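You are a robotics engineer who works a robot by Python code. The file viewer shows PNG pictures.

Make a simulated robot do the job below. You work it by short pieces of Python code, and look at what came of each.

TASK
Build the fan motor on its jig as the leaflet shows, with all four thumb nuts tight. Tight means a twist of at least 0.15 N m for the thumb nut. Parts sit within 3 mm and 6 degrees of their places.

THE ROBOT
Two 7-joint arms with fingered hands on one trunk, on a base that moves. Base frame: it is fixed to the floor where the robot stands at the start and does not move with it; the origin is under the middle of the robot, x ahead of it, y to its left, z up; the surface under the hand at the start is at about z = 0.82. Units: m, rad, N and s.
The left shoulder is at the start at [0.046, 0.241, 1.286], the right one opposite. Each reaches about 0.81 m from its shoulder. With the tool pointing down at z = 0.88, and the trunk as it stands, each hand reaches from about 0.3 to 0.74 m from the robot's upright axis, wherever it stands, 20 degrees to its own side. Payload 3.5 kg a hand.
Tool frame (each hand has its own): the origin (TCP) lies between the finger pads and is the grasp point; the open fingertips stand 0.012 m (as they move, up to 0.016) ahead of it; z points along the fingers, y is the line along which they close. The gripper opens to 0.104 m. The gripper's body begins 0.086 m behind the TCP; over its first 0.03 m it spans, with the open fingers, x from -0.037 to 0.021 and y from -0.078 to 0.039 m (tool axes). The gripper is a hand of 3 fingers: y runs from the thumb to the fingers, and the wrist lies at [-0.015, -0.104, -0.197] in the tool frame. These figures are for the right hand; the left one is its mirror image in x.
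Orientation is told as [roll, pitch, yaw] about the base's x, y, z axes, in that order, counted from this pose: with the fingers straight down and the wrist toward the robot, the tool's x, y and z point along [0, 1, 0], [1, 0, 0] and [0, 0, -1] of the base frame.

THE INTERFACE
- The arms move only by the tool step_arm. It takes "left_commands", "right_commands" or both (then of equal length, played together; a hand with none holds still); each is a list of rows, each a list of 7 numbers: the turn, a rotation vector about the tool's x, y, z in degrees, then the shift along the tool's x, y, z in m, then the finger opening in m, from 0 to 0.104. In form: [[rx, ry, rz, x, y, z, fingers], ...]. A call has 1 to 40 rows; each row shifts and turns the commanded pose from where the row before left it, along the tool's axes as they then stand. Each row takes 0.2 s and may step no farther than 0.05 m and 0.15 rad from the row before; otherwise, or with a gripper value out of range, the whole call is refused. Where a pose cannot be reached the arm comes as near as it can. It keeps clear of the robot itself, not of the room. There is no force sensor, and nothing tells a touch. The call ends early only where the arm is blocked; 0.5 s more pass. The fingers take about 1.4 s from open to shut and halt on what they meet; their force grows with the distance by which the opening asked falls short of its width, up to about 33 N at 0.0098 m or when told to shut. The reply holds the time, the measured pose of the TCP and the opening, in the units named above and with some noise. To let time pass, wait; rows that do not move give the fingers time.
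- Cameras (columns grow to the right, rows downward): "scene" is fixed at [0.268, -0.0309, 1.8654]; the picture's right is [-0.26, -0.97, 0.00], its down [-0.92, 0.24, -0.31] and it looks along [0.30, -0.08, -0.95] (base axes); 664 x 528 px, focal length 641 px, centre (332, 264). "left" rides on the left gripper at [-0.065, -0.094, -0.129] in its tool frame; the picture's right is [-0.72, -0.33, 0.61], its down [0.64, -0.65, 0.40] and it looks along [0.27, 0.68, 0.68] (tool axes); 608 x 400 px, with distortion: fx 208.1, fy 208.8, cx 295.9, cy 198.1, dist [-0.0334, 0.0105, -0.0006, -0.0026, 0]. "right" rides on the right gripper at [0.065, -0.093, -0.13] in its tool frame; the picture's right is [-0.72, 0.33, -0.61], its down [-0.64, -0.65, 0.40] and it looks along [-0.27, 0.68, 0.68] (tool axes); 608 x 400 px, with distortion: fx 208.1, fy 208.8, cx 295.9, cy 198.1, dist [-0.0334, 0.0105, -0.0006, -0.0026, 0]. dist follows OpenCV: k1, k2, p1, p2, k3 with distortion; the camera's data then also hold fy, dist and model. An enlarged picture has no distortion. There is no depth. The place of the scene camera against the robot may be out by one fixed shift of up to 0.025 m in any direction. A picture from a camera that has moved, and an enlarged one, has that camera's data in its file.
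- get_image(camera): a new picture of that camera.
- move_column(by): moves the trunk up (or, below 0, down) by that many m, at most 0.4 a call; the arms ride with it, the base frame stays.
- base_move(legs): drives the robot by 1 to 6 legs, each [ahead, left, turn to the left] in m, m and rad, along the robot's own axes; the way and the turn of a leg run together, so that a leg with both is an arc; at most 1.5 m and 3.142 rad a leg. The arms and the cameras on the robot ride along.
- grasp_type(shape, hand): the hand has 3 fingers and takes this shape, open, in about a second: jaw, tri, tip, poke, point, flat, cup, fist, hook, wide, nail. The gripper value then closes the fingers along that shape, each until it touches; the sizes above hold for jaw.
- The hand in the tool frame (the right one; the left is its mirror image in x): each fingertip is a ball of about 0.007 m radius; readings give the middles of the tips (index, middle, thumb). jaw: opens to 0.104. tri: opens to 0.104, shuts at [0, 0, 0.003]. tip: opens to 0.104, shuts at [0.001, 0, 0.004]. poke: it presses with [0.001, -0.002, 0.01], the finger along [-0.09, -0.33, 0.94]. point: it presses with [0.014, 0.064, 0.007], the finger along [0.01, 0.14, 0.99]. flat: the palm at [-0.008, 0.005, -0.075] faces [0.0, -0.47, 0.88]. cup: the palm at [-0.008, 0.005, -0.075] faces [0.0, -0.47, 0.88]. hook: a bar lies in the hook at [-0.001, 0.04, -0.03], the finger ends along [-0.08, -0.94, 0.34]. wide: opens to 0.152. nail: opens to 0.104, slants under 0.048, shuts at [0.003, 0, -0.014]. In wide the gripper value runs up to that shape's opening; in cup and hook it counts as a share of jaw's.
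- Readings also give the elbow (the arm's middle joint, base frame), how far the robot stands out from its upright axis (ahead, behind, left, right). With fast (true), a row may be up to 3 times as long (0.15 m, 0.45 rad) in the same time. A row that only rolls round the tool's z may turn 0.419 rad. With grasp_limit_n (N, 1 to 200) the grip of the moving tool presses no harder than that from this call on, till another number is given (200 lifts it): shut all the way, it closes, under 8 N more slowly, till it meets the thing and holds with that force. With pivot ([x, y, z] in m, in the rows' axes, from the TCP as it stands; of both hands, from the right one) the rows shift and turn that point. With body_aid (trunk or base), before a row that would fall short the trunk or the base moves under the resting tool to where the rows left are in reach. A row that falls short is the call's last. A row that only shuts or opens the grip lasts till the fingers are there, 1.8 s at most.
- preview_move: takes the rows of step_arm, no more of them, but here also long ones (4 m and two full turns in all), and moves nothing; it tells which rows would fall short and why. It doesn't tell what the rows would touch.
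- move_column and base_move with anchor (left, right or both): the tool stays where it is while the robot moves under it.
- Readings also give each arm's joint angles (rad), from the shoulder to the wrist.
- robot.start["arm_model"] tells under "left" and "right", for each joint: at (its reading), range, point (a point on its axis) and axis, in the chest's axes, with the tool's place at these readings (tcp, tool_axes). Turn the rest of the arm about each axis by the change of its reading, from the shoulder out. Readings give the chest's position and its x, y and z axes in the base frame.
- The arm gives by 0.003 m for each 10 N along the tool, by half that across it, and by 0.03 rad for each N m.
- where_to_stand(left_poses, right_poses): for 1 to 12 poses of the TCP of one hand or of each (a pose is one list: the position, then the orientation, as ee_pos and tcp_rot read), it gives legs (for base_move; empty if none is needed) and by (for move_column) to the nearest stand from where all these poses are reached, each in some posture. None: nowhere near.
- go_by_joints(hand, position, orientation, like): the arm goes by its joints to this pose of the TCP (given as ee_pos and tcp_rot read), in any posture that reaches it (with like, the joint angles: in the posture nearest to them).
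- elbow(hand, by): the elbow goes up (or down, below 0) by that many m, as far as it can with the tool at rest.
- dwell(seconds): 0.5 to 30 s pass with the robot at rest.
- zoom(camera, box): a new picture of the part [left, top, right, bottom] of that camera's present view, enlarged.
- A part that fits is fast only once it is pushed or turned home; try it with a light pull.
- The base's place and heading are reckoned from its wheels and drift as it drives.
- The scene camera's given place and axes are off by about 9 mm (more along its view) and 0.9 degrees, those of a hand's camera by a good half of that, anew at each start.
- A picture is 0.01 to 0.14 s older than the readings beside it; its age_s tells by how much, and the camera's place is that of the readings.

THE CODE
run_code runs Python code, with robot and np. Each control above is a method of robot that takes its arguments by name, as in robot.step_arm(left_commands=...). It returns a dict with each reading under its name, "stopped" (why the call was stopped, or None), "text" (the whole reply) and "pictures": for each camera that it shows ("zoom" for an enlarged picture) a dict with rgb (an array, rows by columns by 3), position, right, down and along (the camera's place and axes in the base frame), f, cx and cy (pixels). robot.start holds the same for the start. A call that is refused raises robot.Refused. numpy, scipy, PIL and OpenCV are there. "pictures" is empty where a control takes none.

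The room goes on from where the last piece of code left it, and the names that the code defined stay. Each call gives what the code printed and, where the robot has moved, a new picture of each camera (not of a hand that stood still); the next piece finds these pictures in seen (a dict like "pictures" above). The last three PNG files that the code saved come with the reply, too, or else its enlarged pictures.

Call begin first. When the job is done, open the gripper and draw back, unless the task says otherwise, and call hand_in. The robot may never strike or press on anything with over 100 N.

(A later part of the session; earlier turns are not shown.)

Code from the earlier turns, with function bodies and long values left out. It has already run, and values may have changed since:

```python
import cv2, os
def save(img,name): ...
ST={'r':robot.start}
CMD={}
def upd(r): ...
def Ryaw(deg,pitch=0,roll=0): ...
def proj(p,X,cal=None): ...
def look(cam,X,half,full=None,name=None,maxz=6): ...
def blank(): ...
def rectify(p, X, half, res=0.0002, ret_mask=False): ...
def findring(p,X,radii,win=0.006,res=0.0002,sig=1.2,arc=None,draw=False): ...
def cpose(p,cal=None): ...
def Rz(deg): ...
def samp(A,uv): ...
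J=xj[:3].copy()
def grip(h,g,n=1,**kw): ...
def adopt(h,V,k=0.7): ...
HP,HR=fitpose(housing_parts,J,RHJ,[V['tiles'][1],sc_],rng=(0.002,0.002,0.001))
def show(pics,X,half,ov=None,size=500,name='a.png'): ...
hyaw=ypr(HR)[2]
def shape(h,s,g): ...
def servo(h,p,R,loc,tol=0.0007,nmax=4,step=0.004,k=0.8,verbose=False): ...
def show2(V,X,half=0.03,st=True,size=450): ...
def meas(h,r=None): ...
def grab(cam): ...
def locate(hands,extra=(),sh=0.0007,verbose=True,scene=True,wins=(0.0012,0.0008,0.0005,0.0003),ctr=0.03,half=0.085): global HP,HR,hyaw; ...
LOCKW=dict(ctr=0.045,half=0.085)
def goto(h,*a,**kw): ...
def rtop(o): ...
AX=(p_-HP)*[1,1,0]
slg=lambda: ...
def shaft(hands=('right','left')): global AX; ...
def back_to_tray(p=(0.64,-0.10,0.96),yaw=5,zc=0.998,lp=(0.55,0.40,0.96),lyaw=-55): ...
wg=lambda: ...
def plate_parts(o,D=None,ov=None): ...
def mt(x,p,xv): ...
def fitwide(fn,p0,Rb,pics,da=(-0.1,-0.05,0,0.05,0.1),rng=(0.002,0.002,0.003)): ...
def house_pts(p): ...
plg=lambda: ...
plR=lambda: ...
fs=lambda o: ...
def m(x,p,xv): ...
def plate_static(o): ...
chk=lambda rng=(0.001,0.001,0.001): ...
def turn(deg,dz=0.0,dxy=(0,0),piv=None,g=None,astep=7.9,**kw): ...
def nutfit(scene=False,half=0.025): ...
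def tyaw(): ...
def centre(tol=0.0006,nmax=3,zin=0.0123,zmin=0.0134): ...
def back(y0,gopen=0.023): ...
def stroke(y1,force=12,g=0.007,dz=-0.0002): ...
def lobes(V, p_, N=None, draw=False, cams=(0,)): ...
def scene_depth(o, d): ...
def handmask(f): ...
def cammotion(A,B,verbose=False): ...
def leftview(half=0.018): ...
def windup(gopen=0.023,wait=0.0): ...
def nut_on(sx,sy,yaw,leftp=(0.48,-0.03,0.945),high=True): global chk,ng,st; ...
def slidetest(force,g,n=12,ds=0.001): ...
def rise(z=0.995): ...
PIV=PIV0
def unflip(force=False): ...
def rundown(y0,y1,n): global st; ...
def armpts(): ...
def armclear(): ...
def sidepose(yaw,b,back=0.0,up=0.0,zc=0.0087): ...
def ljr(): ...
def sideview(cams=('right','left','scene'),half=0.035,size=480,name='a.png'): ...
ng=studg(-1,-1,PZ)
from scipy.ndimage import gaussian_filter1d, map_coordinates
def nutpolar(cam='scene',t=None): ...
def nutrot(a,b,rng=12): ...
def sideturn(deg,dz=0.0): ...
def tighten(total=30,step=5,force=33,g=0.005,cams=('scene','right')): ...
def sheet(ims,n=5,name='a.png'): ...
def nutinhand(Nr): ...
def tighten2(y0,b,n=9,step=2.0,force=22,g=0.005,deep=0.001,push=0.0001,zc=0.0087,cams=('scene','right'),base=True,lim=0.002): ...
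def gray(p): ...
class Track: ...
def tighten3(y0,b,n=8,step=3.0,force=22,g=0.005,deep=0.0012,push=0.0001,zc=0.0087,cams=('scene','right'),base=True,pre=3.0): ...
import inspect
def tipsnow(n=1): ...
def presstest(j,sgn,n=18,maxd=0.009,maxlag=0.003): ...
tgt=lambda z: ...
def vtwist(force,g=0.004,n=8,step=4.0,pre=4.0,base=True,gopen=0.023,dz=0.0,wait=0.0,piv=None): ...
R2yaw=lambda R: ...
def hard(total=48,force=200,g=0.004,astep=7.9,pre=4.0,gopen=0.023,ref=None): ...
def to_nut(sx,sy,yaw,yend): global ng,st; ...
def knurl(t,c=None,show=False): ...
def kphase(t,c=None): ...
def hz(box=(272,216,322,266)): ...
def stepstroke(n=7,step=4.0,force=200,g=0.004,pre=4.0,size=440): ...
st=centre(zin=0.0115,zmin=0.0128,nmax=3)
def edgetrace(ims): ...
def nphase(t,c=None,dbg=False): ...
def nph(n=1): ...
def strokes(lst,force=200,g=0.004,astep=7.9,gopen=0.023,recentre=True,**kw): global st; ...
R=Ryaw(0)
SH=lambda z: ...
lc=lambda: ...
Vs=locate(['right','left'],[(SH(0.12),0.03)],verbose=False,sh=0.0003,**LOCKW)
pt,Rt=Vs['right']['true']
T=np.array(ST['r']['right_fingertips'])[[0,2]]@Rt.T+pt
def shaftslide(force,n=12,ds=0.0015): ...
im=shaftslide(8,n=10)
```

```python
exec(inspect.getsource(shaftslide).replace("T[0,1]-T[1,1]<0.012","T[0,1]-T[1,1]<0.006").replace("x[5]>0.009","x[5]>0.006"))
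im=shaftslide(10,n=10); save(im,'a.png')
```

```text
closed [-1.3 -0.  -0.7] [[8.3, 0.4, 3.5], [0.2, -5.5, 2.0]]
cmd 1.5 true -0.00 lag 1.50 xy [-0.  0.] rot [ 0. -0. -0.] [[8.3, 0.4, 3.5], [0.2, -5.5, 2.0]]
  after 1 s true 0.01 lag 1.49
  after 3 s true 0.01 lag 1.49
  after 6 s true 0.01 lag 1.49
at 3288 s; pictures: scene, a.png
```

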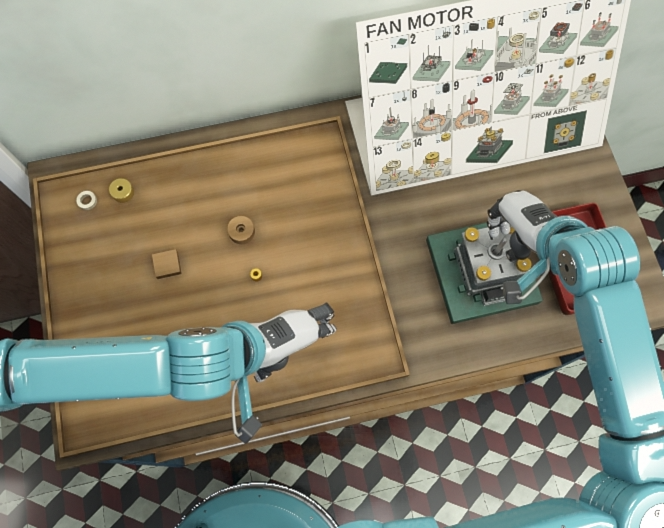

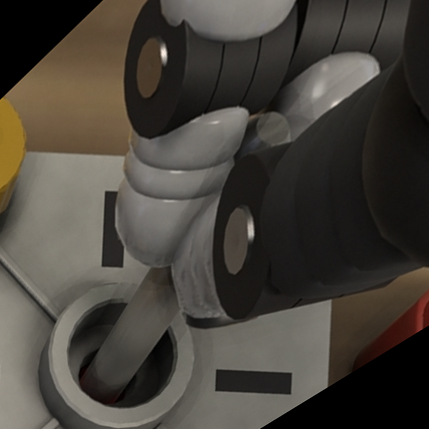

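```python
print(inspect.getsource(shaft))
rise(1.0); grip('right',0.023,2,grasp_limit_n=200)
if to_nut(1,1,0,-50):
    print(shaft(),shaft.z0); show2(st[0],ng()+[0,0,0.012],0.03,st=False,size=500); print(nph(2))
```

```text
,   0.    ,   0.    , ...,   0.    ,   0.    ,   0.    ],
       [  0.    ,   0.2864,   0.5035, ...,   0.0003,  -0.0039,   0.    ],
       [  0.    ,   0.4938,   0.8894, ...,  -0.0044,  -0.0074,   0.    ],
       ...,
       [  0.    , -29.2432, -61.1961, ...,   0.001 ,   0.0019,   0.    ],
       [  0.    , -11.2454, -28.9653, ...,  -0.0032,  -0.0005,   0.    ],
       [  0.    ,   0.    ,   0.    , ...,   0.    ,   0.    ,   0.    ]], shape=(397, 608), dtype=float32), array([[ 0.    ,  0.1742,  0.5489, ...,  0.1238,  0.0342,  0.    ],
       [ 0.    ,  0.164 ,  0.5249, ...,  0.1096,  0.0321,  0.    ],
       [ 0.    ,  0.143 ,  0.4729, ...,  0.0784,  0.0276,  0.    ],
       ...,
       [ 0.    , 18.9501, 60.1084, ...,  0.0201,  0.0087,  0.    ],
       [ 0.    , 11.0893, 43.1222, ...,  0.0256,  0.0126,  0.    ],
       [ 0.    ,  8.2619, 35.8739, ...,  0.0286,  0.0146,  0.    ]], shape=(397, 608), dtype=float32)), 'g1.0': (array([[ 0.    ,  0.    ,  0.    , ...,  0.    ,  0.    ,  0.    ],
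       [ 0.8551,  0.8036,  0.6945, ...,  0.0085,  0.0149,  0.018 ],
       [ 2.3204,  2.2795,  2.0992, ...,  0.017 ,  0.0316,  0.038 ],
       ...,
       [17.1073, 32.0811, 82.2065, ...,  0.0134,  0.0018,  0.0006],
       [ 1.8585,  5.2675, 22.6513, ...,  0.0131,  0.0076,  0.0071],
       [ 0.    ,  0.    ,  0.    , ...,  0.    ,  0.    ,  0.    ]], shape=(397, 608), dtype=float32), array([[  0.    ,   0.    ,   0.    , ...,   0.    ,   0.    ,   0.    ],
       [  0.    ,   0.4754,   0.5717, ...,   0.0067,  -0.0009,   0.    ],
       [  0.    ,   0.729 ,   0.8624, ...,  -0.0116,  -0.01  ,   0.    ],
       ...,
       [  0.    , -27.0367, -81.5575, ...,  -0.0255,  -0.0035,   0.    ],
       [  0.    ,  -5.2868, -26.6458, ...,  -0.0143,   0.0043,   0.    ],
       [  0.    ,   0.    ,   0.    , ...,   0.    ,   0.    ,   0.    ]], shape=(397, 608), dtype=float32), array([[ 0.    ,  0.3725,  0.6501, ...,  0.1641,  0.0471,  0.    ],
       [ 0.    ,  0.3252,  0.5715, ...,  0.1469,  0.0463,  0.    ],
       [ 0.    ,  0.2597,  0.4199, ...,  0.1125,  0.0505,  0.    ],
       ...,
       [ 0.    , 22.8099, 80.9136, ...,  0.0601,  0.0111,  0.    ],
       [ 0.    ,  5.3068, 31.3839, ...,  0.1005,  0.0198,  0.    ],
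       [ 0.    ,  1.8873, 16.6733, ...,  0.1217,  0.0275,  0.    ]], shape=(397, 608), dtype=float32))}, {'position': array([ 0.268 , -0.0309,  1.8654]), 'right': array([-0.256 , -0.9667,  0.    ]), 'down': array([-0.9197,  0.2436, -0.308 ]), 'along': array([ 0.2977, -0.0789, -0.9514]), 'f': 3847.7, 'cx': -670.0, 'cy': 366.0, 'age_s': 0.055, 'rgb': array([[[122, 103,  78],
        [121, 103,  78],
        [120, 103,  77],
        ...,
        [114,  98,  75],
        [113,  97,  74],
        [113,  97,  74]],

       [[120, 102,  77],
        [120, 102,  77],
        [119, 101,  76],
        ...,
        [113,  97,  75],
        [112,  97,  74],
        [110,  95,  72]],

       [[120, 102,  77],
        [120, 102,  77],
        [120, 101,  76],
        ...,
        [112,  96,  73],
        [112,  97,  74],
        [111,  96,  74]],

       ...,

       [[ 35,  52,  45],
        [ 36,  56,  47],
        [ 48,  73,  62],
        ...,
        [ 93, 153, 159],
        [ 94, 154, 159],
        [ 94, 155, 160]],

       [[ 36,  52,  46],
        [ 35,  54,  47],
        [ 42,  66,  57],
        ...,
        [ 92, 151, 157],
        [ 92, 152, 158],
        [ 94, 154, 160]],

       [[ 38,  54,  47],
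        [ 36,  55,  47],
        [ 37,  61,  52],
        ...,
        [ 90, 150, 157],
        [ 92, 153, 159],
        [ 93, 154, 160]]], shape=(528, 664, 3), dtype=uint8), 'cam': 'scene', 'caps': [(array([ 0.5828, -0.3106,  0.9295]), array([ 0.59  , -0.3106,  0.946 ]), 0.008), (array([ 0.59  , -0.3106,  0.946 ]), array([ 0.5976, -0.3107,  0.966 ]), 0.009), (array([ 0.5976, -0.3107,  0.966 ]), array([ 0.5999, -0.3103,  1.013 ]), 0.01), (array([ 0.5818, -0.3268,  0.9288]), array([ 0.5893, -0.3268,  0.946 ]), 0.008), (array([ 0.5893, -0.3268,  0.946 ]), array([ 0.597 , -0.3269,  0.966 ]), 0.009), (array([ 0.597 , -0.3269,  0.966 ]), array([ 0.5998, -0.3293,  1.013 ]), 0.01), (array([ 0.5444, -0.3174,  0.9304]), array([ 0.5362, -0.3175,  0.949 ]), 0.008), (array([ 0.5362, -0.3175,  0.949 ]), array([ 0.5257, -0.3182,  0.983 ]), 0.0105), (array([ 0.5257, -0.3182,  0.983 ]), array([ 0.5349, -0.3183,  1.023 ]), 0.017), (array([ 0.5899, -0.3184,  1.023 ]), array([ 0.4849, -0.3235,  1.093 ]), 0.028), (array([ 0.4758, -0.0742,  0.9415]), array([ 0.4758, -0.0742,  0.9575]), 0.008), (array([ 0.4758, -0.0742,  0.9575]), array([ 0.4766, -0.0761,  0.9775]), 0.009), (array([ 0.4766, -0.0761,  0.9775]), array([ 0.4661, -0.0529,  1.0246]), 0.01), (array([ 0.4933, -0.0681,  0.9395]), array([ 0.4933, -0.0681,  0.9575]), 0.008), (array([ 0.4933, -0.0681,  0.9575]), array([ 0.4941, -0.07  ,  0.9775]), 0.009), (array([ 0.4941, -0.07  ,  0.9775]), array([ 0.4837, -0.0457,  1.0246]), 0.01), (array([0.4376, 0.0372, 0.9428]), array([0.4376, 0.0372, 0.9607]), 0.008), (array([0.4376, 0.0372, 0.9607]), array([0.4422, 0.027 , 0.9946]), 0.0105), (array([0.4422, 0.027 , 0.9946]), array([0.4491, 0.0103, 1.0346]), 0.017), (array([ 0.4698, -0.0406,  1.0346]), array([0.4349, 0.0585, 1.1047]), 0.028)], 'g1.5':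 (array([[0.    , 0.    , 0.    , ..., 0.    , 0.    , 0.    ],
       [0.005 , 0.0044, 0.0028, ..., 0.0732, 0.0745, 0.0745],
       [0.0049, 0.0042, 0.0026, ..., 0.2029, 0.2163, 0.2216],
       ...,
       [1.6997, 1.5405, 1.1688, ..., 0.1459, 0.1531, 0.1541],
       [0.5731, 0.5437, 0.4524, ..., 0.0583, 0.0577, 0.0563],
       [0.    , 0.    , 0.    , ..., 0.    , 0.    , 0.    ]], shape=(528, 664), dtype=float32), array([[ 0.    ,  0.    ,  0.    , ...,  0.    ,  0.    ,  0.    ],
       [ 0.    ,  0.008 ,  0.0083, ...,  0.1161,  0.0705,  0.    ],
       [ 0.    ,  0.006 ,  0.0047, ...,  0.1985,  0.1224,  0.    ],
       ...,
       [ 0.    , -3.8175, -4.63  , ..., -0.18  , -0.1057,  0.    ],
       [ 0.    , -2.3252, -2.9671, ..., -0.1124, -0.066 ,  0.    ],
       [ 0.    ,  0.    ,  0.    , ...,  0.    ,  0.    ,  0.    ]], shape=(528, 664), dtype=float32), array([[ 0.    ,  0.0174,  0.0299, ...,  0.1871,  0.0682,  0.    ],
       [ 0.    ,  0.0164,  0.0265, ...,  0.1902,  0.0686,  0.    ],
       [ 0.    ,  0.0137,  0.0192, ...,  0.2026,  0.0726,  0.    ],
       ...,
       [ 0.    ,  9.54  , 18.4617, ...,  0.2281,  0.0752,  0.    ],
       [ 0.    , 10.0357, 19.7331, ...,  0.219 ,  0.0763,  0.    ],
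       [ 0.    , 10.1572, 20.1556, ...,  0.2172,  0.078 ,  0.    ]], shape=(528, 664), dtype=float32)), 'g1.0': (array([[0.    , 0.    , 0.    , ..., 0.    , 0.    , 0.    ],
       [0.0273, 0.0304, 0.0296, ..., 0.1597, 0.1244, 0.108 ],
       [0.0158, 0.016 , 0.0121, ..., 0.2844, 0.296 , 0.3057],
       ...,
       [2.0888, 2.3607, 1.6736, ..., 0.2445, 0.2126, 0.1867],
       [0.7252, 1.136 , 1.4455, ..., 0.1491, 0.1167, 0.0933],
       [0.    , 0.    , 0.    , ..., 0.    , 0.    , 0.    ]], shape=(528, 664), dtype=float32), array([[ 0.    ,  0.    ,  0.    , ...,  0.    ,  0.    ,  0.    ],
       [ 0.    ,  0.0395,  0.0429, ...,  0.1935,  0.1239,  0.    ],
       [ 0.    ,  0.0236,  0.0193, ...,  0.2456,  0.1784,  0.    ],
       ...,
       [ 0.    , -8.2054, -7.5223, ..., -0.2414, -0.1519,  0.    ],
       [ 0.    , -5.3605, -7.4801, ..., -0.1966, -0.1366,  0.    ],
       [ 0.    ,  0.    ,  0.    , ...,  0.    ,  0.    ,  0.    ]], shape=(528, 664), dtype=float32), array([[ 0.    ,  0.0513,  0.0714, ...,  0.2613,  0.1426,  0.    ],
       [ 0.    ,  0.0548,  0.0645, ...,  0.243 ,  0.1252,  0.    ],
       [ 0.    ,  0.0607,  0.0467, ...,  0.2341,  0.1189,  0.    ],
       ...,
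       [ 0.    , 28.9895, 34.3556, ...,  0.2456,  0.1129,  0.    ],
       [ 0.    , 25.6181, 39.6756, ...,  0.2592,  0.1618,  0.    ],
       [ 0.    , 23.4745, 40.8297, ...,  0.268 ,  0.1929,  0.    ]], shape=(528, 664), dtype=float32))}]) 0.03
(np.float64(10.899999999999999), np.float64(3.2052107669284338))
at 3298 s; pictures: scene, right, a.png
```

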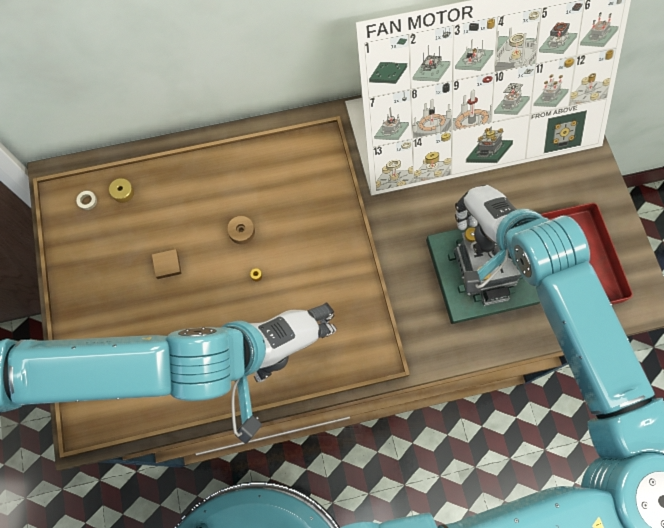

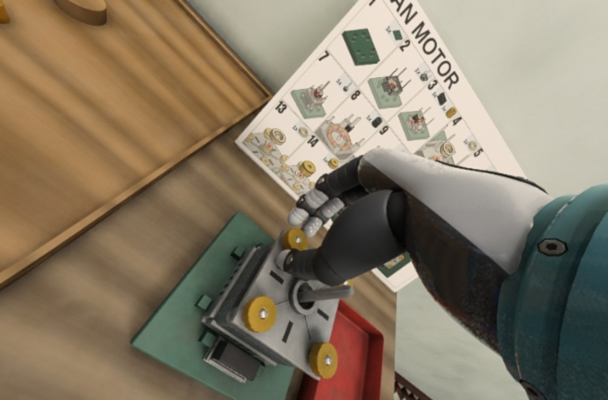

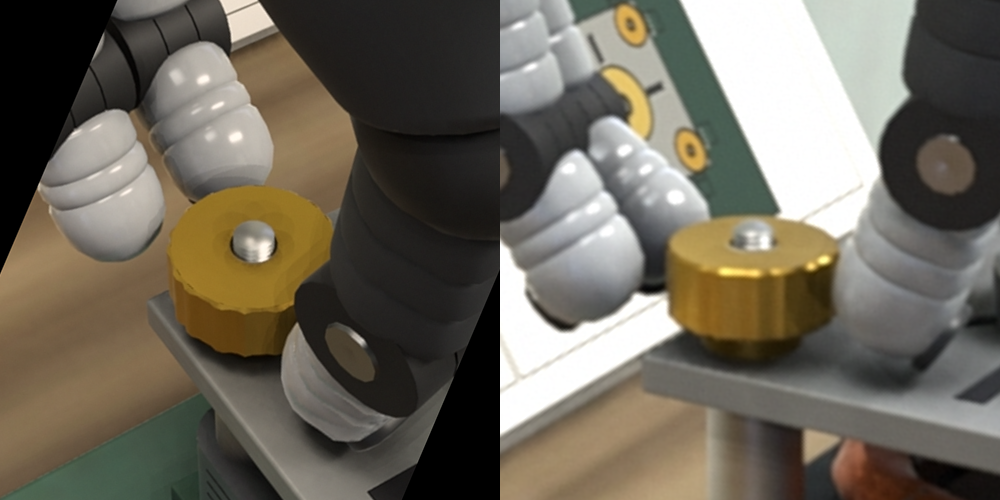

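```python
def series(reps=3,n=8,step=5.0,force=200,g=0.004,gopen=0.023,U=None,pre=4.0):
    c0=[CMD['right'][0].copy(),CMD['right'][1].copy()]; y0=tyaw(); L={0:[],1:[]}; E={0:[],1:[]}
    def home(): turn(y0-tyaw(),piv=PIV); goto('right',*c0,verbose=False)
    U=[]; turn(-pre,piv=PIV)
    for i in range(n): turn(-step,piv=PIV); U.append(grab('right'))
    home(); p0,_=nph()
    for rep in range(reps):
        for load in (1,0):
            turn(-pre,piv=PIV)
            if load: grip('right',g,3,grasp_limit_n=force)
            row=[]; enc=[]; TT=[]
            for i in range(n):
                turn(-step,piv=PIV); D=cammotion(U[i],grab('right')); row.append(np.r_[np.degrees(D[:3]),D[3:]@CMD['right'][1]*1000]); enc.append(R2yaw(meas('right')[1])-tyaw()); TT.append(ST['r']['right_fingertips'])
            row=np.array(row); L[load].append(row); E[load].append(enc)
            if load: grip('right',gopen,2)
            home(); s=''
            if load: p1,sc=nph(); s='NUT %.1f (sc %.1f) tips %s'%((p1-p0-2.5)%20-17.5,sc,(np.mean(TT[1:],0)*1000).round(1).tolist()); p0=p1
            print('load' if load else 'free',row[:,2].round(2),'mean %.2f enc %.2f'%(row[1:,2].mean(),np.mean(enc[1:])),'xyz',row[1:,3:].mean(0).round(1),s)
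    a=np.array(L[1])[:,1:,2]; b=np.array(L[0])[:,1:,2]; d=a.mean()-b.mean(); se=np.sqrt(a.var()/a.size+b.var()/b.size)
    print('lag %.3f +- %.3f deg => %.3f N m; enc %.3f'%(d,se,np.radians(d)/0.03,np.mean(np.array(E[1])[:,1:])-np.mean(np.array(E[0])[:,1:])))
    return L,E
L,E=series(); blank()
```

```text
load [ 0.06  0.58  0.09  0.12  0.67  0.18  0.23 -0.14] mean 0.25 enc 0.25 xyz [ 2.5  1.  -1. ] NUT 0.5 (sc 1.3) tips [[8.0, 9.0, 2.7], [-8.0, 12.9, 3.4], [1.8, -7.1, 1.2]]
free [-0.15  0.43 -0.15 -0.18  0.24 -0.18 -0.02 -0.12] mean 0.00 enc -0.03 xyz [ 0.5 -0.1  0.1] 
load [0.09 0.71 0.25 0.39 0.53 0.61 0.67 0.35] mean 0.50 enc 0.47 xyz [2.4 0.1 0.2] NUT 0.0 (sc 1.5) tips [[7.8, 8.8, 3.2], [-10.2, 13.5, 3.5], [1.0, -11.6, 1.9]]
free [-0.14  0.39 -0.19 -0.32  0.13 -0.29  0.08 -0.45] mean -0.09 enc -0.14 xyz [ 0.9 -0.5 -0.5] 
load [-0.25  0.44  0.33 -0.13  0.28  0.25  0.2  -0.19] mean 0.17 enc 0.13 xyz [ 2.4  0.  -0.1] NUT -0.3 (sc 1.5) tips [[8.0, 8.6, 3.2], [-8.7, 14.2, 3.8], [2.1, -9.0, 1.5]]
free [-0.12 -0.07 -0.28 -0.2  -0.2   0.03 -0.05 -0.37] mean -0.16 enc -0.22 xyz [ 1.3 -0.5 -0.1] 
lag 0.389 +- 0.076 deg => 0.226 N m; enc 0.412
at 3357 s; pictures: scene, a.png
```

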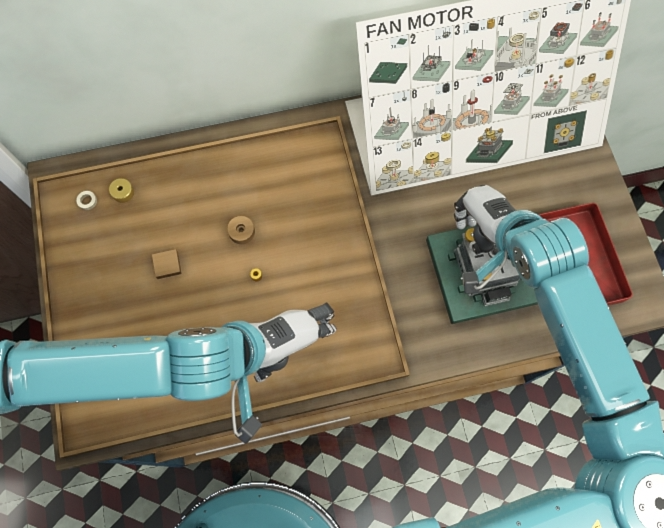

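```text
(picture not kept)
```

```python
st=centre(zin=0.0115,zmin=0.0128,nmax=3); adopt('right',st[0],1.0)
def both(half=0.025,size=440):
    c=ng()+[0,0,0.008]; out=[]
    for k in ('right','left'):
        t=look(k,c,half); im=t['rgb']; u=proj(t,c[None])[0]; s=int(abs(t['f'])*half/np.linalg.norm(cpose(t)[0]-c))
        M=np.array([[size/(2*s),0,size/2-u[0]*size/(2*s)],[0,size/(2*s),size/2-u[1]*size/(2*s)]]); out.append(cv2.warpAffine(im,M,(size,size),flags=cv2.INTER_CUBIC))
    return np.vstack(out)
c0=[CMD['right'][0].copy(),CMD['right'][1].copy()]; y0=tyaw()
ims=[both()]; grip('right',0.004,3,grasp_limit_n=200); ims.append(both()); print(tipsnow()*1000)
for i in range(2): turn(-15,piv=PIV); ims.append(both()); print(tipsnow()*1000)
grip('right',0.023,2); turn(y0-tyaw(),piv=PIV); goto('right',*c0,verbose=False); print(nph(2))
save(np.hstack(ims),'a.png')
```

```text
h 0.15 xy [-0.4 -0.1] tilt [ 0.  -0.1] hand err [-0.3 -0.5  0.5] sc 2.12 H [-0.7 -0.1] 87.7 t 3358.7
[[  8.9  11.2   4.1]
 [ -8.1  12.8   3.2]
 [  0.1 -13.9   2.2]]
[[  9.3   9.4   2.5]
 [ -6.7  13.8   4.1]
 [ -3.3 -13.8   1.5]]
[[  9.3   9.3   2.8]
 [ -9.7  14.3   3.5]
 [ -0.9 -13.3   1.6]]
(np.float64(11.25), np.float64(2.4219349003452404))
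at 3366 s; pictures: scene, a.png
```

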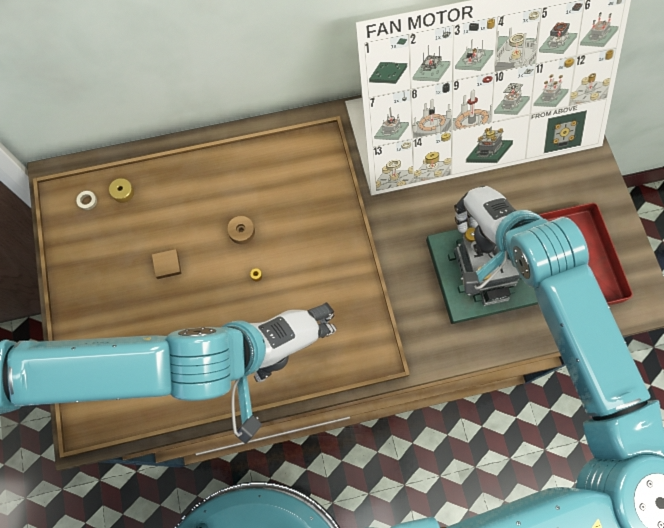

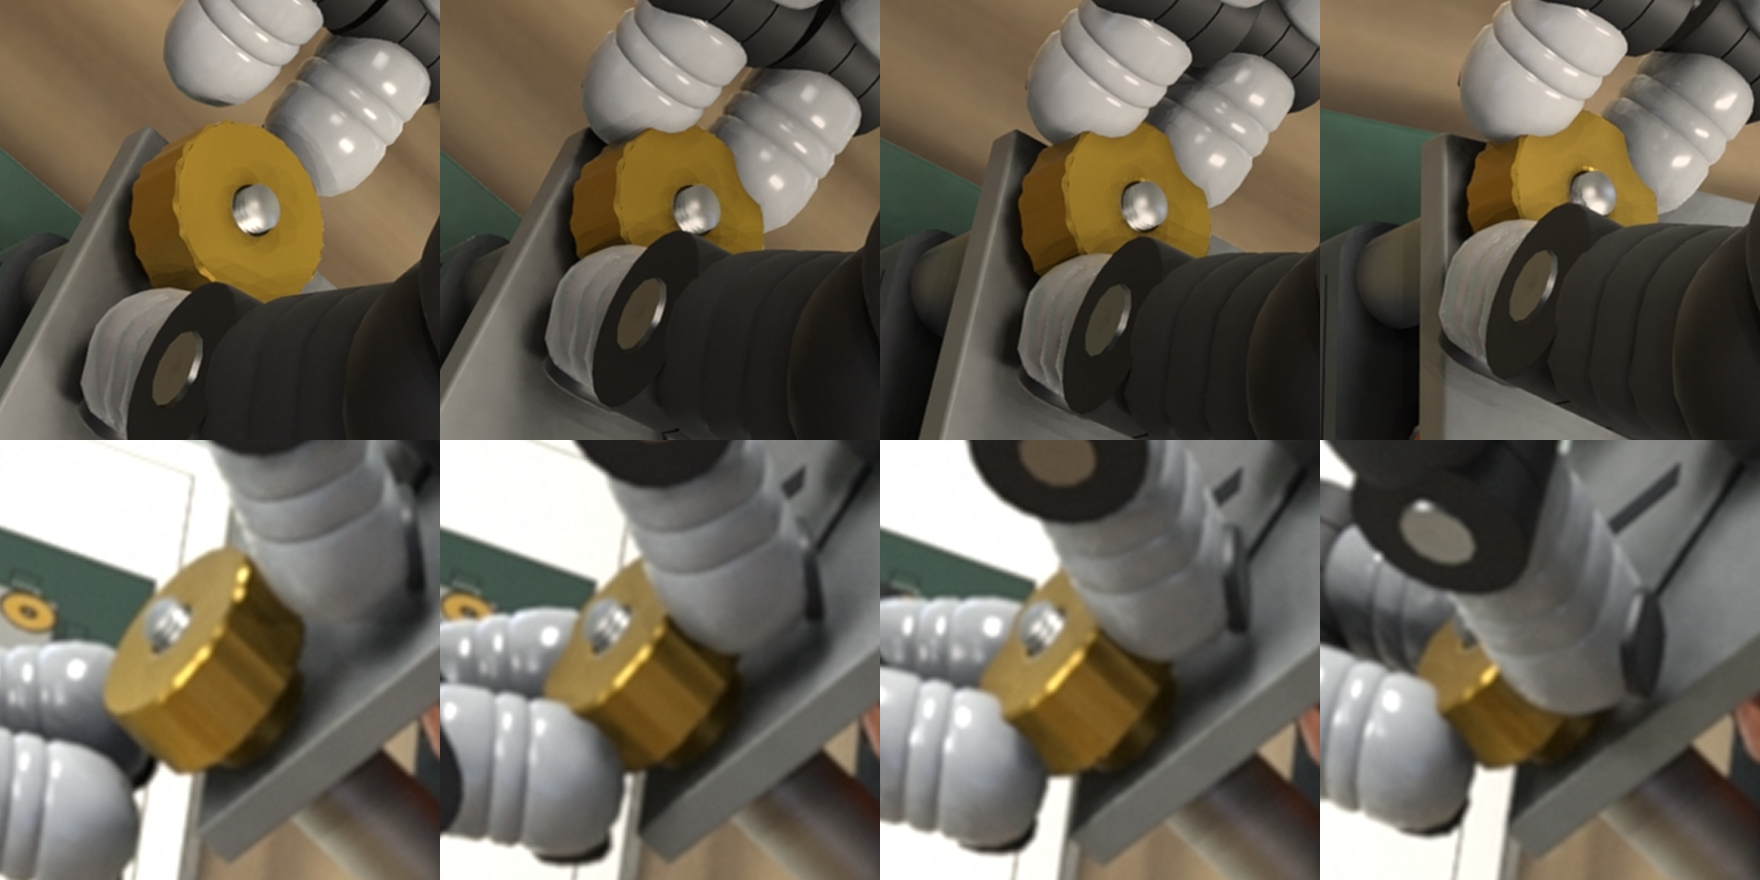

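```python
def recen(z=0.0126):
    V,p_,R_=nutfit(); pt,Rt=V['true']; e=ng()+[0,0,z]-Rt@[PIV[0],PIV[1],0]-pt
    if np.abs(e).max()>0.003: raise Exception('far off %s'%e)
    p,R,_=CMD['right']; goto('right',p+0.7*e,R,step=0.003,verbose=False); CMD['right'][0]=CMD['right'][0]+0.7*V['err'][0]; return e*1000
def gauge(reps=3,n=8,step=5.0,force=200,g=0.004,gopen=0.023,pre=4.0,z=0.0126):
    y0=tyaw(); E={0:[],1:[]}; adv=[]
    def run(load):
        turn(-pre,piv=PIV)
        if load: grip('right',g,3,grasp_limit_n=force)
        enc=[]; TT=[]; X=[]
        for i in range(n): turn(-step,piv=PIV); pm,Rm=meas('right'); enc.append(R2yaw(Rm)-tyaw()); TT.append(ST['r']['right_fingertips']); X.append((pm-CMD['right'][0])@Rm*1000)
        if load: grip('right',gopen,2)
        turn(y0-tyaw(),piv=PIV); E[load].append(enc[1:]); return np.mean(TT[1:],0),np.mean(X[1:],0)
    _,X0=run(0)
    for rep in range(reps):
        e=recen(z); p0,_=nph(); T,X=run(1); p1,sc=nph(); adv.append((p1-p0-2.5)%20-17.5); _,X1=run(0)
        print('err',e.round(1),'lag %.2f'%(np.mean(E[1][-1])-np.mean(E[0][-2:])),'NUT %.1f (ph %.1f sc %.1f)'%(adv[-1],p1,sc),'push',(X-X1).round(1),(T*1000).round(1).tolist())
    a=np.array(E[1]); b=np.array(E[0]); d=a.mean()-b.mean(); print('lag %.3f +- %.3f deg => %.3f N m'%(d,np.sqrt(a.var()/a.size+b.var()/b.size),np.radians(d)/0.03),'advance %.1f'%sum(adv))
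gauge(3); strokes([30,38,44]); blank()
```

```text
err [-0.3 -0.1 -0.6] lag 0.32 NUT -11.7 (ph 3.5 sc 1.6) push [ 2.9  2.1 -2.4] [[9.2, 7.4, 4.3], [-8.7, 13.0, 5.3], [4.2, -7.0, 2.2]]
err [ 0.2 -1.7  0.6] lag 0.21 NUT -8.5 (ph 4.5 sc 1.6) push [ 0.2 -0.2 -1.2] [[8.3, 10.1, 3.4], [-9.0, 13.6, 4.2], [-0.2, -10.7, 1.2]]
err [-0.5 -0.3 -0.6] lag 0.53 NUT 0.8 (ph 9.4 sc 3.6) push [ 4.4  0.6 -1.7] [[7.7, 6.8, 2.1], [-8.9, 13.6, 4.5], [3.6, -2.9, 0.1]]
lag 0.352 +- 0.051 deg => 0.205 N m advance -19.4
stroke 30 F200: NUT 1.0 (ph 11.9 sc 2.5) spring [ 0.01  0.09 -0.01] [-1.   0.2  0.2] [[8.9, 9.9, 2.8], [-8.8, 15.3, 4.0], [-5.6, -14.4, 2.1]]
  h 0.07 xy [-0.1 -0.3] tilt [-0.1 -0.2] hand err [-0.3 -0.   0.1] sc 2.12 H [-0.3  0. ] 87.5 t 3437.1
stroke 38 F200: NUT -2.8 (ph 9.3 sc 3.8) spring [ 0.    0.14 -0.11] [ 0.  -0.1 -0. ] [[10.2, 10.8, 3.7], [-10.4, 13.7, 3.7], [-4.2, -12.5, 1.7]]
  h 0.03 xy [-0.1 -0.2] tilt [-0.1  0. ] hand err [ 0.1 -0.3  0.1] sc 2.21 H [0.  0.3] 87.0 t 3445.0
stroke 44 F200: NUT -16.8 (ph 12.1 sc 4.0) spring [-0.02  0.02 -0.08] [-2.5  0.1 -0.1] [[8.4, 8.6, 2.7], [-9.6, 15.1, 3.9], [-6.7, -12.7, 2.0]]
  h -0.04 xy [-0.1 -0.3] tilt [ 0.1 -0.1] hand err [-0.4 -0.3  0.4] sc 2.21 H [0.  0.3] 87.0 t 3453.2
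at 3453 s; pictures: scene, a.png
```

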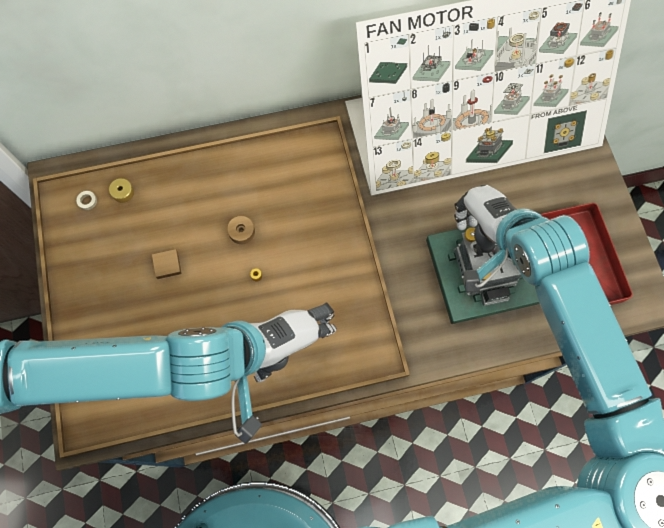

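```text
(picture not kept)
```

```python
rows_=[]; ims=[]
for i in range(4):
    if i: turn(-3,piv=PIV)
    t=look('right',ng()+[0,0,0.0125],0.02); p_,s_,S_,cw=nphase(t,dbg=True); Y,_=findring(t,ng()+[0,0,0.0125],[0.0102,0.0029],0.004,res=0.0001,sig=1.5)
    print('%.1f sc %.2f cw %.2f'%(p_,s_,cw*1000),((Y-ng())*1000).round(1)); a=cv2.cvtColor(cv2.resize(S_,(450,180)),cv2.COLOR_GRAY2RGB); b=cv2.resize(rectify(t,Y,0.018,0.00008),(450,450)); cv2.circle(b,(225,225),128,(0,255,255),1); ims.append(np.vstack([b,a]))
turn(9,piv=PIV); save(np.hstack(ims),'a.png')
```

```text
11.7 sc 3.86 cw -0.01 [-0.2 -1.2 12.5]
12.7 sc 3.07 cw 0.04 [-0.1 -1.  12.5]
13.5 sc 3.52 cw 0.01 [ 0.7 -1.9 12.5]
13.1 sc 2.73 cw 0.04 [-0.  -0.2 12.5]
at 3456 s; pictures: scene, a.png
```

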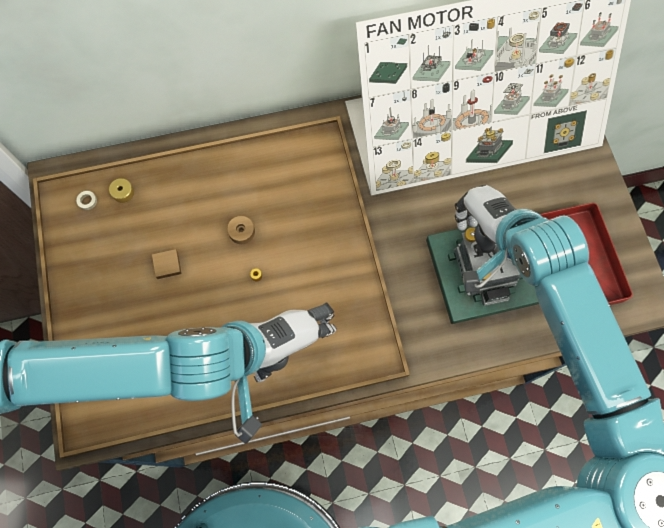

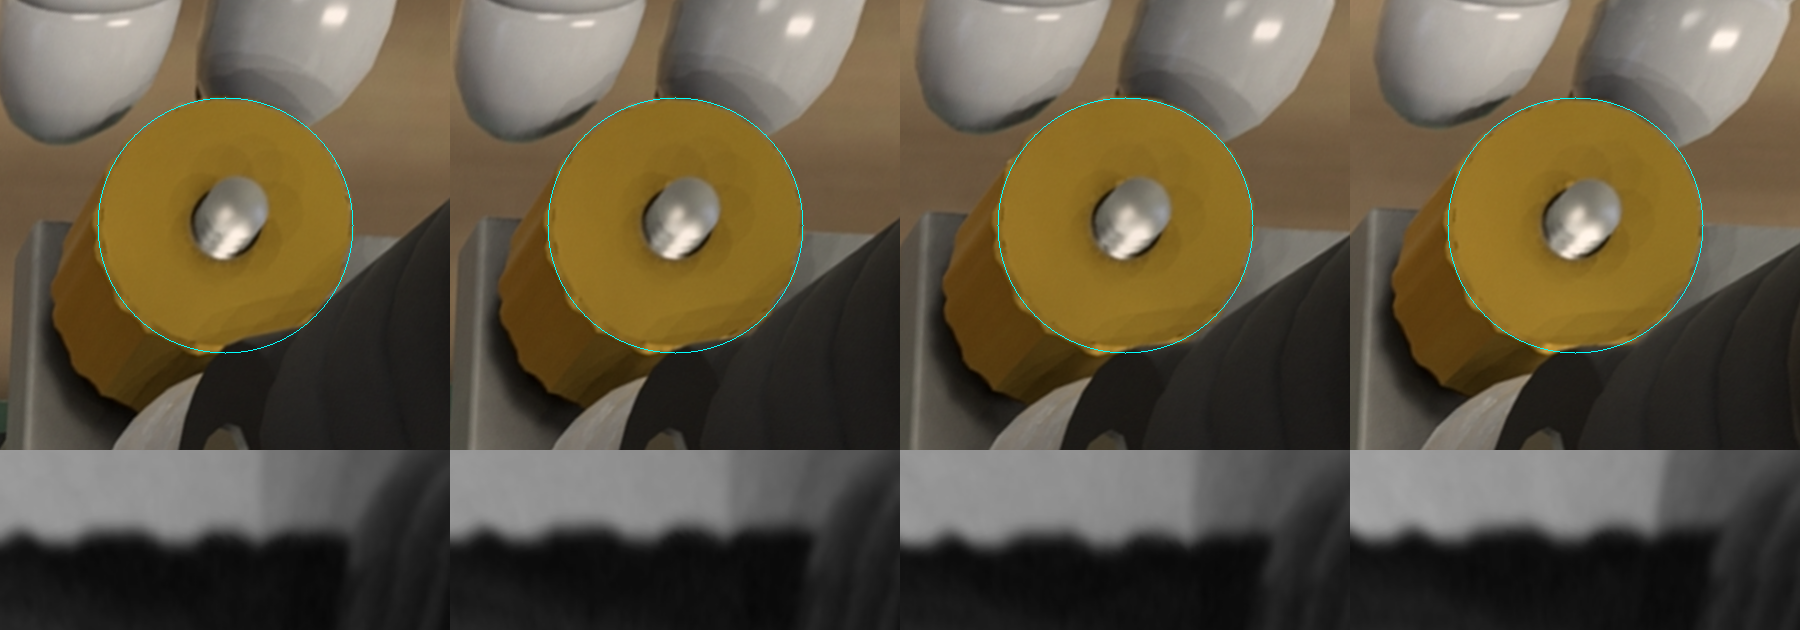

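```python
def nprof(t=None,c=None):
    c=ng() if c is None else c; t=t or look('right',c+[0,0,0.0125],0.02); im=t['rgb'].astype(np.float32); o,_=cpose(t)
    Y,_=findring(t,c+[0,0,0.0125],[0.0102,0.0029],0.004,res=0.0001,sig=1.5); Y=Y.copy()
    u=np.r_[(o-Y)[:2],0]; u/=np.linalg.norm(u); w=np.cross([0,0,1.],u)
    sat=(im[...,0]-im[...,2])/(im[...,0]+im[...,2]+20); rb=im[...,0]-im[...,2]
    g=np.arange(-0.0042,0.00421,0.00005); P=Y+np.arange(-0.003,0.0016,0.0001)[:,None,None]*u+g[None,:,None]*w
    S=samp(sat,proj(t,P.reshape(-1,3)).reshape(P.shape[:2]+(2,))); hi=np.percentile(S,90); B=np.clip((hi*0.7-S)/(hi*0.3),0,1); Y=Y+(B*g).sum()/B.sum()*w
    a0=np.arctan2(u[1],u[0]); th=a0+np.radians(np.arange(-65,28,0.25)); rr=np.arange(0.008,0.0128,0.00004)
    P=np.array([Y[0],Y[1],c[2]+0.0042])+np.c_[np.cos(th),np.sin(th),0*th][:,None,:]*rr[None,:,None]
    S=samp(rb,proj(t,P.reshape(-1,3)).reshape(len(th),len(rr),2)); top=np.median(S[:,20:35],axis=1,keepdims=True)
    y=np.clip((S/np.maximum(top,5)-0.3)/0.4,0,1); y=np.minimum.accumulate(gaussian_filter1d(y,1,axis=1),axis=1); r_=rr[0]+y.sum(1)*0.00004
    e=r_-np.polyval(np.polyfit(th-a0,r_,2),th-a0); e=np.clip(e,-0.0005,0.0005); e=e-gaussian_filter1d(e,40)
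    return dict(th=np.degrees(th),e=e,S=cv2.cvtColor(cv2.resize(np.clip(S*2.2,0,255).astype(np.uint8).T,(450,150)),cv2.COLOR_GRAY2RGB))
def ndiff(a,b):
    ds=np.arange(-26,6,0.25); sc=[]
    for d in ds:
        q=a['th']+d; m=(q>=b['th'][0])&(q<=b['th'][-1]); x=a['e'][m]; y=np.interp(q[m],b['th'],b['e']); sc.append(np.corrcoef(x,y)[0,1])
    sc=np.array(sc); j=sc.argmax(); o=np.abs(ds-ds[j])>8; k=np.where(o,sc,-1).argmax(); return '%.1f (%.2f; else %.1f %.2f)'%(ds[j],sc[j],ds[k],sc[k])
def roll(degs,**kw):
    p,R,g=CMD['right']; r=upd(robot.step_arm(right_commands=[[0,0,float(d),0,0,0,float(g)] for d in degs],**kw)); CMD['right'][1]=R@Rz(sum(degs))
    if r['stopped'] or 'out of reach' in r['text']: pm,Rm=meas('right'); CMD['right']=[pm,Rm,g]; raise Exception(r['text'][:300])
    return r
def quick(lst,force=200,g=0.004,gopen=0.023,z=0.0126,ref=None):
    y0=tyaw(); ims=[]
    for degs in lst:
        e=recen(z); A=nprof(); ref=ref or A; ims=ims or [A['S']]
        grip('right',g,3,grasp_limit_n=force); roll(degs); T=np.array(ST['r']['right_fingertips']); pm,Rm=meas('right'); lag=R2yaw(Rm)-tyaw(); push=(pm-CMD['right'][0])@Rm*1000
        grip('right',gopen,2); roll([-sum(degs)/6]*6); B=nprof(); ims.append(B['S'])
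        print(degs,'err',e.round(1),'NUT',ndiff(A,B),'total',ndiff(ref,B),'lag %.2f'%lag,'push',push.round(1),(T*1000).round(1).tolist())
    sheet(ims,4); return ref
REF=quick([[8,12,12,8],[8,16,16],[10,20,10]])
```

```text
[8, 12, 12, 8] err [0.1 0.  0. ] NUT -2.2 (0.89; else -26.0 0.39) total -2.2 (0.89; else -26.0 0.39) lag 0.37 push [ 2.7 -0.  -0.1] [[8.5, 8.2, 3.1], [-12.7, 14.3, 4.0], [-4.6, -13.0, 1.2]]
[8, 16, 16] err [-0.3 -0.1  0.2] NUT 1.2 (0.92; else -25.8 0.23) total -1.2 (0.78; else -26.0 0.36) lag 0.09 push [ 2.2  0.7 -1.3] [[9.8, 7.4, 2.6], [-8.0, 15.3, 3.9], [-5.4, -13.4, 2.1]]
[10, 20, 10] err [-0.5 -0.7  0.1] NUT -0.5 (0.99; else -26.0 0.19) total -2.2 (0.78; else -26.0 0.36) lag -0.03 push [-1.   1.7 -0.8] [[9.3, 11.1, 2.8], [-6.3, 14.4, 3.3], [-4.3, -14.0, 2.0]]
at 3477 s; pictures: scene, a.png
```

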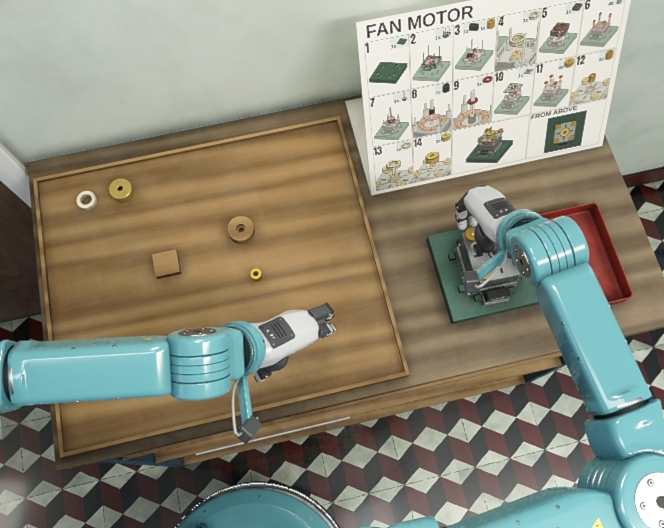

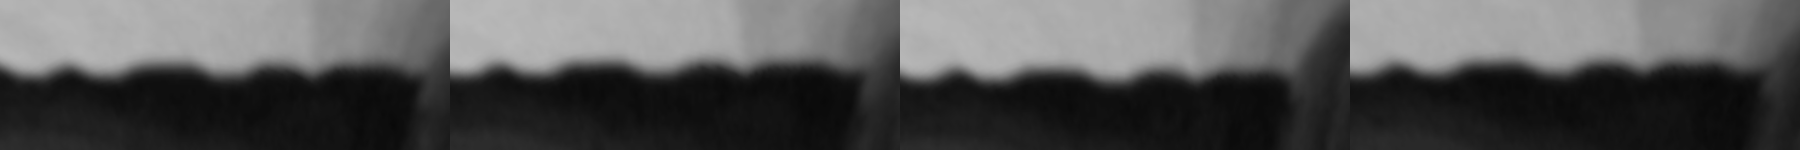

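```python
def gauge(reps=3,n=7,step=5.0,force=200,g=0.004,gopen=0.023,pre=3.0,z=0.0126):
    y0=tyaw(); E={0:[],1:[]}; ref=None
    def run(load):
        roll([pre])
        if load: grip('right',g,3,grasp_limit_n=force)
        enc=[]; TT=[]; X=[]
        for i in range(n):
            roll([step]); pm,Rm=meas('right'); enc.append(R2yaw(Rm)-tyaw()); TT.append(ST['r']['right_fingertips']); X.append((pm-CMD['right'][0])@Rm*1000)
            if load and i>1 and TT[-1][2][1]>-0.009: print('  thumb rides up'); break
        if load: grip('right',gopen,2)
        roll([(tyaw()-y0)/5]*5); E[load]+=enc[1:]; return np.mean(enc[1:]),np.mean(TT[1:],0),np.mean(X[1:],0)
    f0,_,X0=run(0)
    for rep in range(reps):
        e=recen(z); A=nprof(); ref=ref or A; l,T,X=run(1); B=nprof(); f1,_,X1=run(0)
        print('err',e.round(1),'lag %.2f'%(l-(f0+f1)/2),'NUT',ndiff(A,B),'push',(X-X1).round(1),(T*1000).round(1).tolist()); f0=f1
    a=np.array(E[1]); b=np.array(E[0]); d=a.mean()-b.mean(); print('lag %.3f +- %.3f deg => %.3f N m'%(d,np.sqrt(a.var()/a.size+b.var()/b.size),np.radians(d)/0.03),'advance',ndiff(ref,B))
if to_nut(-1,1,55,5):
    gauge(4); REF=quick([[8,12,12,8],[8,16,16]])
```

```text
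every row is in reach
right fingertips at the last pose, as now bent (base frame): [[0.523, -0.303, 0.931], [0.525, -0.319, 0.931], [0.486, -0.315, 0.932]] [-0.171, 1.457, 0.712, 1.457, 1.993, -1.592, -1.042]
  servo err [-0.  -0.4  1. ] rot 0.49
  servo err [ 0.  -0.2 -0.1] rot 0.43
  h 0.07 xy [ 0.3 -0. ] tilt [-0.1  0.2] hand err [-0.6  0.2 -0. ] sc 2.17 H [0.2 0.4] 87.8 t 3489.1
err [-0.1  0.5 -0.9] lag 0.18 NUT -4.2 (0.83; else -24.5 0.44) push [-0.3  0.6  1.3] [[8.0, 13.2, 4.0], [-9.1, 12.0, 2.8], [-1.8, -13.1, 1.9]]
err [-0.3  0.5  0.2] lag 0.12 NUT -0.5 (0.91; else -21.8 0.39) push [ 1.8 -0.3 -0.7] [[8.5, 8.0, 3.0], [-8.6, 12.2, 3.8], [0.4, -12.2, 1.9]]
err [-0.8  0.3 -0.2] lag 0.30 NUT -0.2 (0.84; else -20.5 0.30) push [-0.3 -0.2  0.9] [[9.4, 10.7, 3.2], [-9.9, 12.9, 3.7], [-0.2, -12.5, 1.8]]
  thumb rides up
err [ 1.4 -0.9  0.8] lag 0.24 NUT -5.5 (0.71; else -26.0 0.30) push [ 1.5  0.5 -0. ] [[8.6, 10.1, 3.1], [-8.6, 12.3, 3.6], [1.4, -10.9, 1.2]]
lag 0.219 +- 0.044 deg => 0.127 N m advance -11.8 (0.74; else 5.8 0.30)
[8, 12, 12, 8] err [ 0.1 -0.9  0.3] NUT 0.8 (0.91; else -21.2 0.44) total 0.8 (0.91; else -21.2 0.44) lag 0.09 push [1.4 0.2 0.9] [[8.7, 8.2, 3.0], [-8.8, 15.3, 4.1], [-3.4, -12.9, 2.2]]
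[8, 16, 16] err [ 0.3  0.2 -0.2] NUT -7.5 (0.61; else 5.0 0.09) total -8.0 (0.80; else -26.0 0.23) lag -0.31 push [-0.5 -0.1 -0.6] [[8.0, 9.7, 4.1], [-7.4, 9.2, 4.1], [-0.9, -10.8, 3.2]]
at 3578 s; pictures: scene, right, a.png
```

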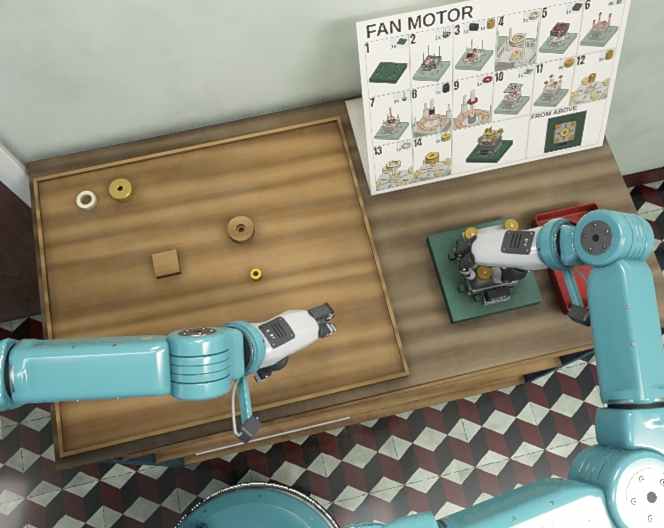

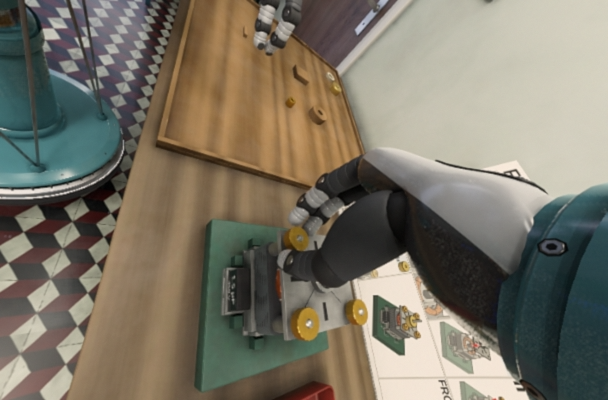

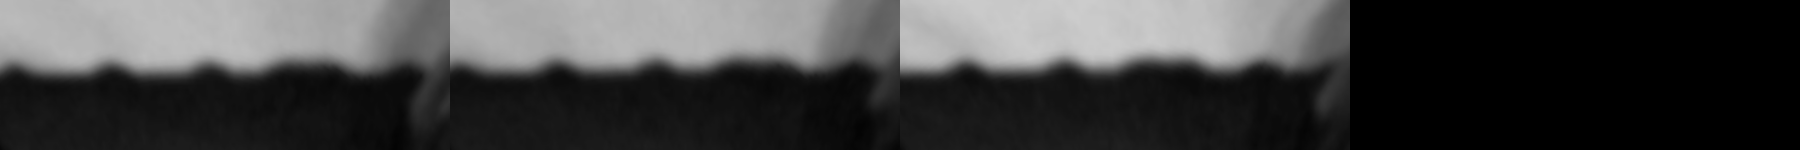

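```python
def circ3(T):
    A=np.c_[2*T[:,:2],np.ones(3)]; x=np.linalg.solve(A,(T[:,:2]**2).sum(1)); return x[:2]*1000,np.sqrt(x[2]+x[0]**2+x[1]**2)*1000
ADV={}
def quick(lst,key,force=200,gopen=0.023):
    y0=tyaw(); ims=[]; tot=ADV.setdefault(key,[]); prev=None
    for degs,g,z in lst:
        e=recen(z)
        if np.abs(e).max()>1.0: e=recen(z)
        A=nprof(); ims=ims or [A['S']]
        grip('right',g,3,grasp_limit_n=force); r0=circ3(np.array(ST['r']['right_fingertips']))[1]
        roll(degs); T=np.array(ST['r']['right_fingertips']); pm,Rm=meas('right'); lag=R2yaw(Rm)-tyaw(); push=(pm-CMD['right'][0])@Rm*1000
        grip('right',gopen,2); roll([-sum(degs)/6]*6); B=nprof(); ims.append(B['S']); s=ndiff(prev or A,B); prev=B; tot.append(float(s.split()[0])); cc,rr=circ3(T)
        print(degs,g,z,'NUT',s,'lag %.2f'%lag,'push',push.round(1),'r %.1f->%.1f'%(r0,rr),cc.round(1),'thumb',(T[2]*1000).round(1))
    print(key,'sum %.1f'%sum(tot),'H',((HP-J)*1000).round(1),round(hyaw,1)); sheet(ims,4)
S1=[8,16,16]; S2=[8,8,8,8,8]; S3=[4]*10
quick([(S1,0.004,0.0126),(S2,0.004,0.0126),(S3,0.004,0.0126),(S1,0.003,0.0126),(S2,0.004,0.0140),(S3,0.003,0.0134),(S1,0.004,0.0134)],'NL')
```

```text
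[8, 16, 16] 0.004 0.0126 NUT 0.2 (0.94; else -22.5 0.44) lag -0.08 push [-0.6  0.1  0.6] r 15.1->14.7 [-1.4  1.1] thumb [ -6.2 -12.8   1.3]
[8, 8, 8, 8, 8] 0.004 0.0126 NUT -2.0 (0.66; else -22.8 0.28) lag -0.02 push [-1.   0.7 -0.3] r 13.2->12.1 [-1.6  2. ] thumb [-3.5 -9.9  2.1]
[4, 4, 4, 4, 4, 4, 4, 4, 4, 4] 0.004 0.0126 NUT 1.5 (0.68; else -21.2 0.53) lag 0.04 push [-1.   0.5 -0.3] r 14.3->13.9 [-0.1  0.6] thumb [ -4.3 -12.7   1.7]
[8, 16, 16] 0.003 0.0126 NUT -1.5 (0.87; else -23.5 0.32) lag 0.15 push [ 0.5  0.6 -0.3] r 14.4->14.1 [-1.7  2.3] thumb [ -7.3 -10.7   0.3]
[8, 8, 8, 8, 8] 0.004 0.014 NUT 0.2 (0.90; else -21.8 0.44) lag -0.19 push [-2.5  1.2  1.7] r 14.2->14.3 [ 1.6 -0.2] thumb [ -5.3 -12.7   1.6]
[4, 4, 4, 4, 4, 4, 4, 4, 4, 4] 0.003 0.0134 NUT -0.2 (0.89; else -22.8 0.36) lag 0.44 push [-1.7 -0.1  1.1] r 14.7->14.6 [1.4 0.8] thumb [ -3.7 -12.8   2.1]
[8, 16, 16] 0.004 0.0134 NUT -1.0 (0.83; else -17.0 0.18) lag 0.04 push [ 0.8 -2.   0.1] r 15.0->14.0 [-3.6  3.4] thumb [-8.  -9.9  0.3]
NL sum -2.8 H [0.2 0.4 0. ] 87.7
at 3630 s; pictures: scene, a.png
```

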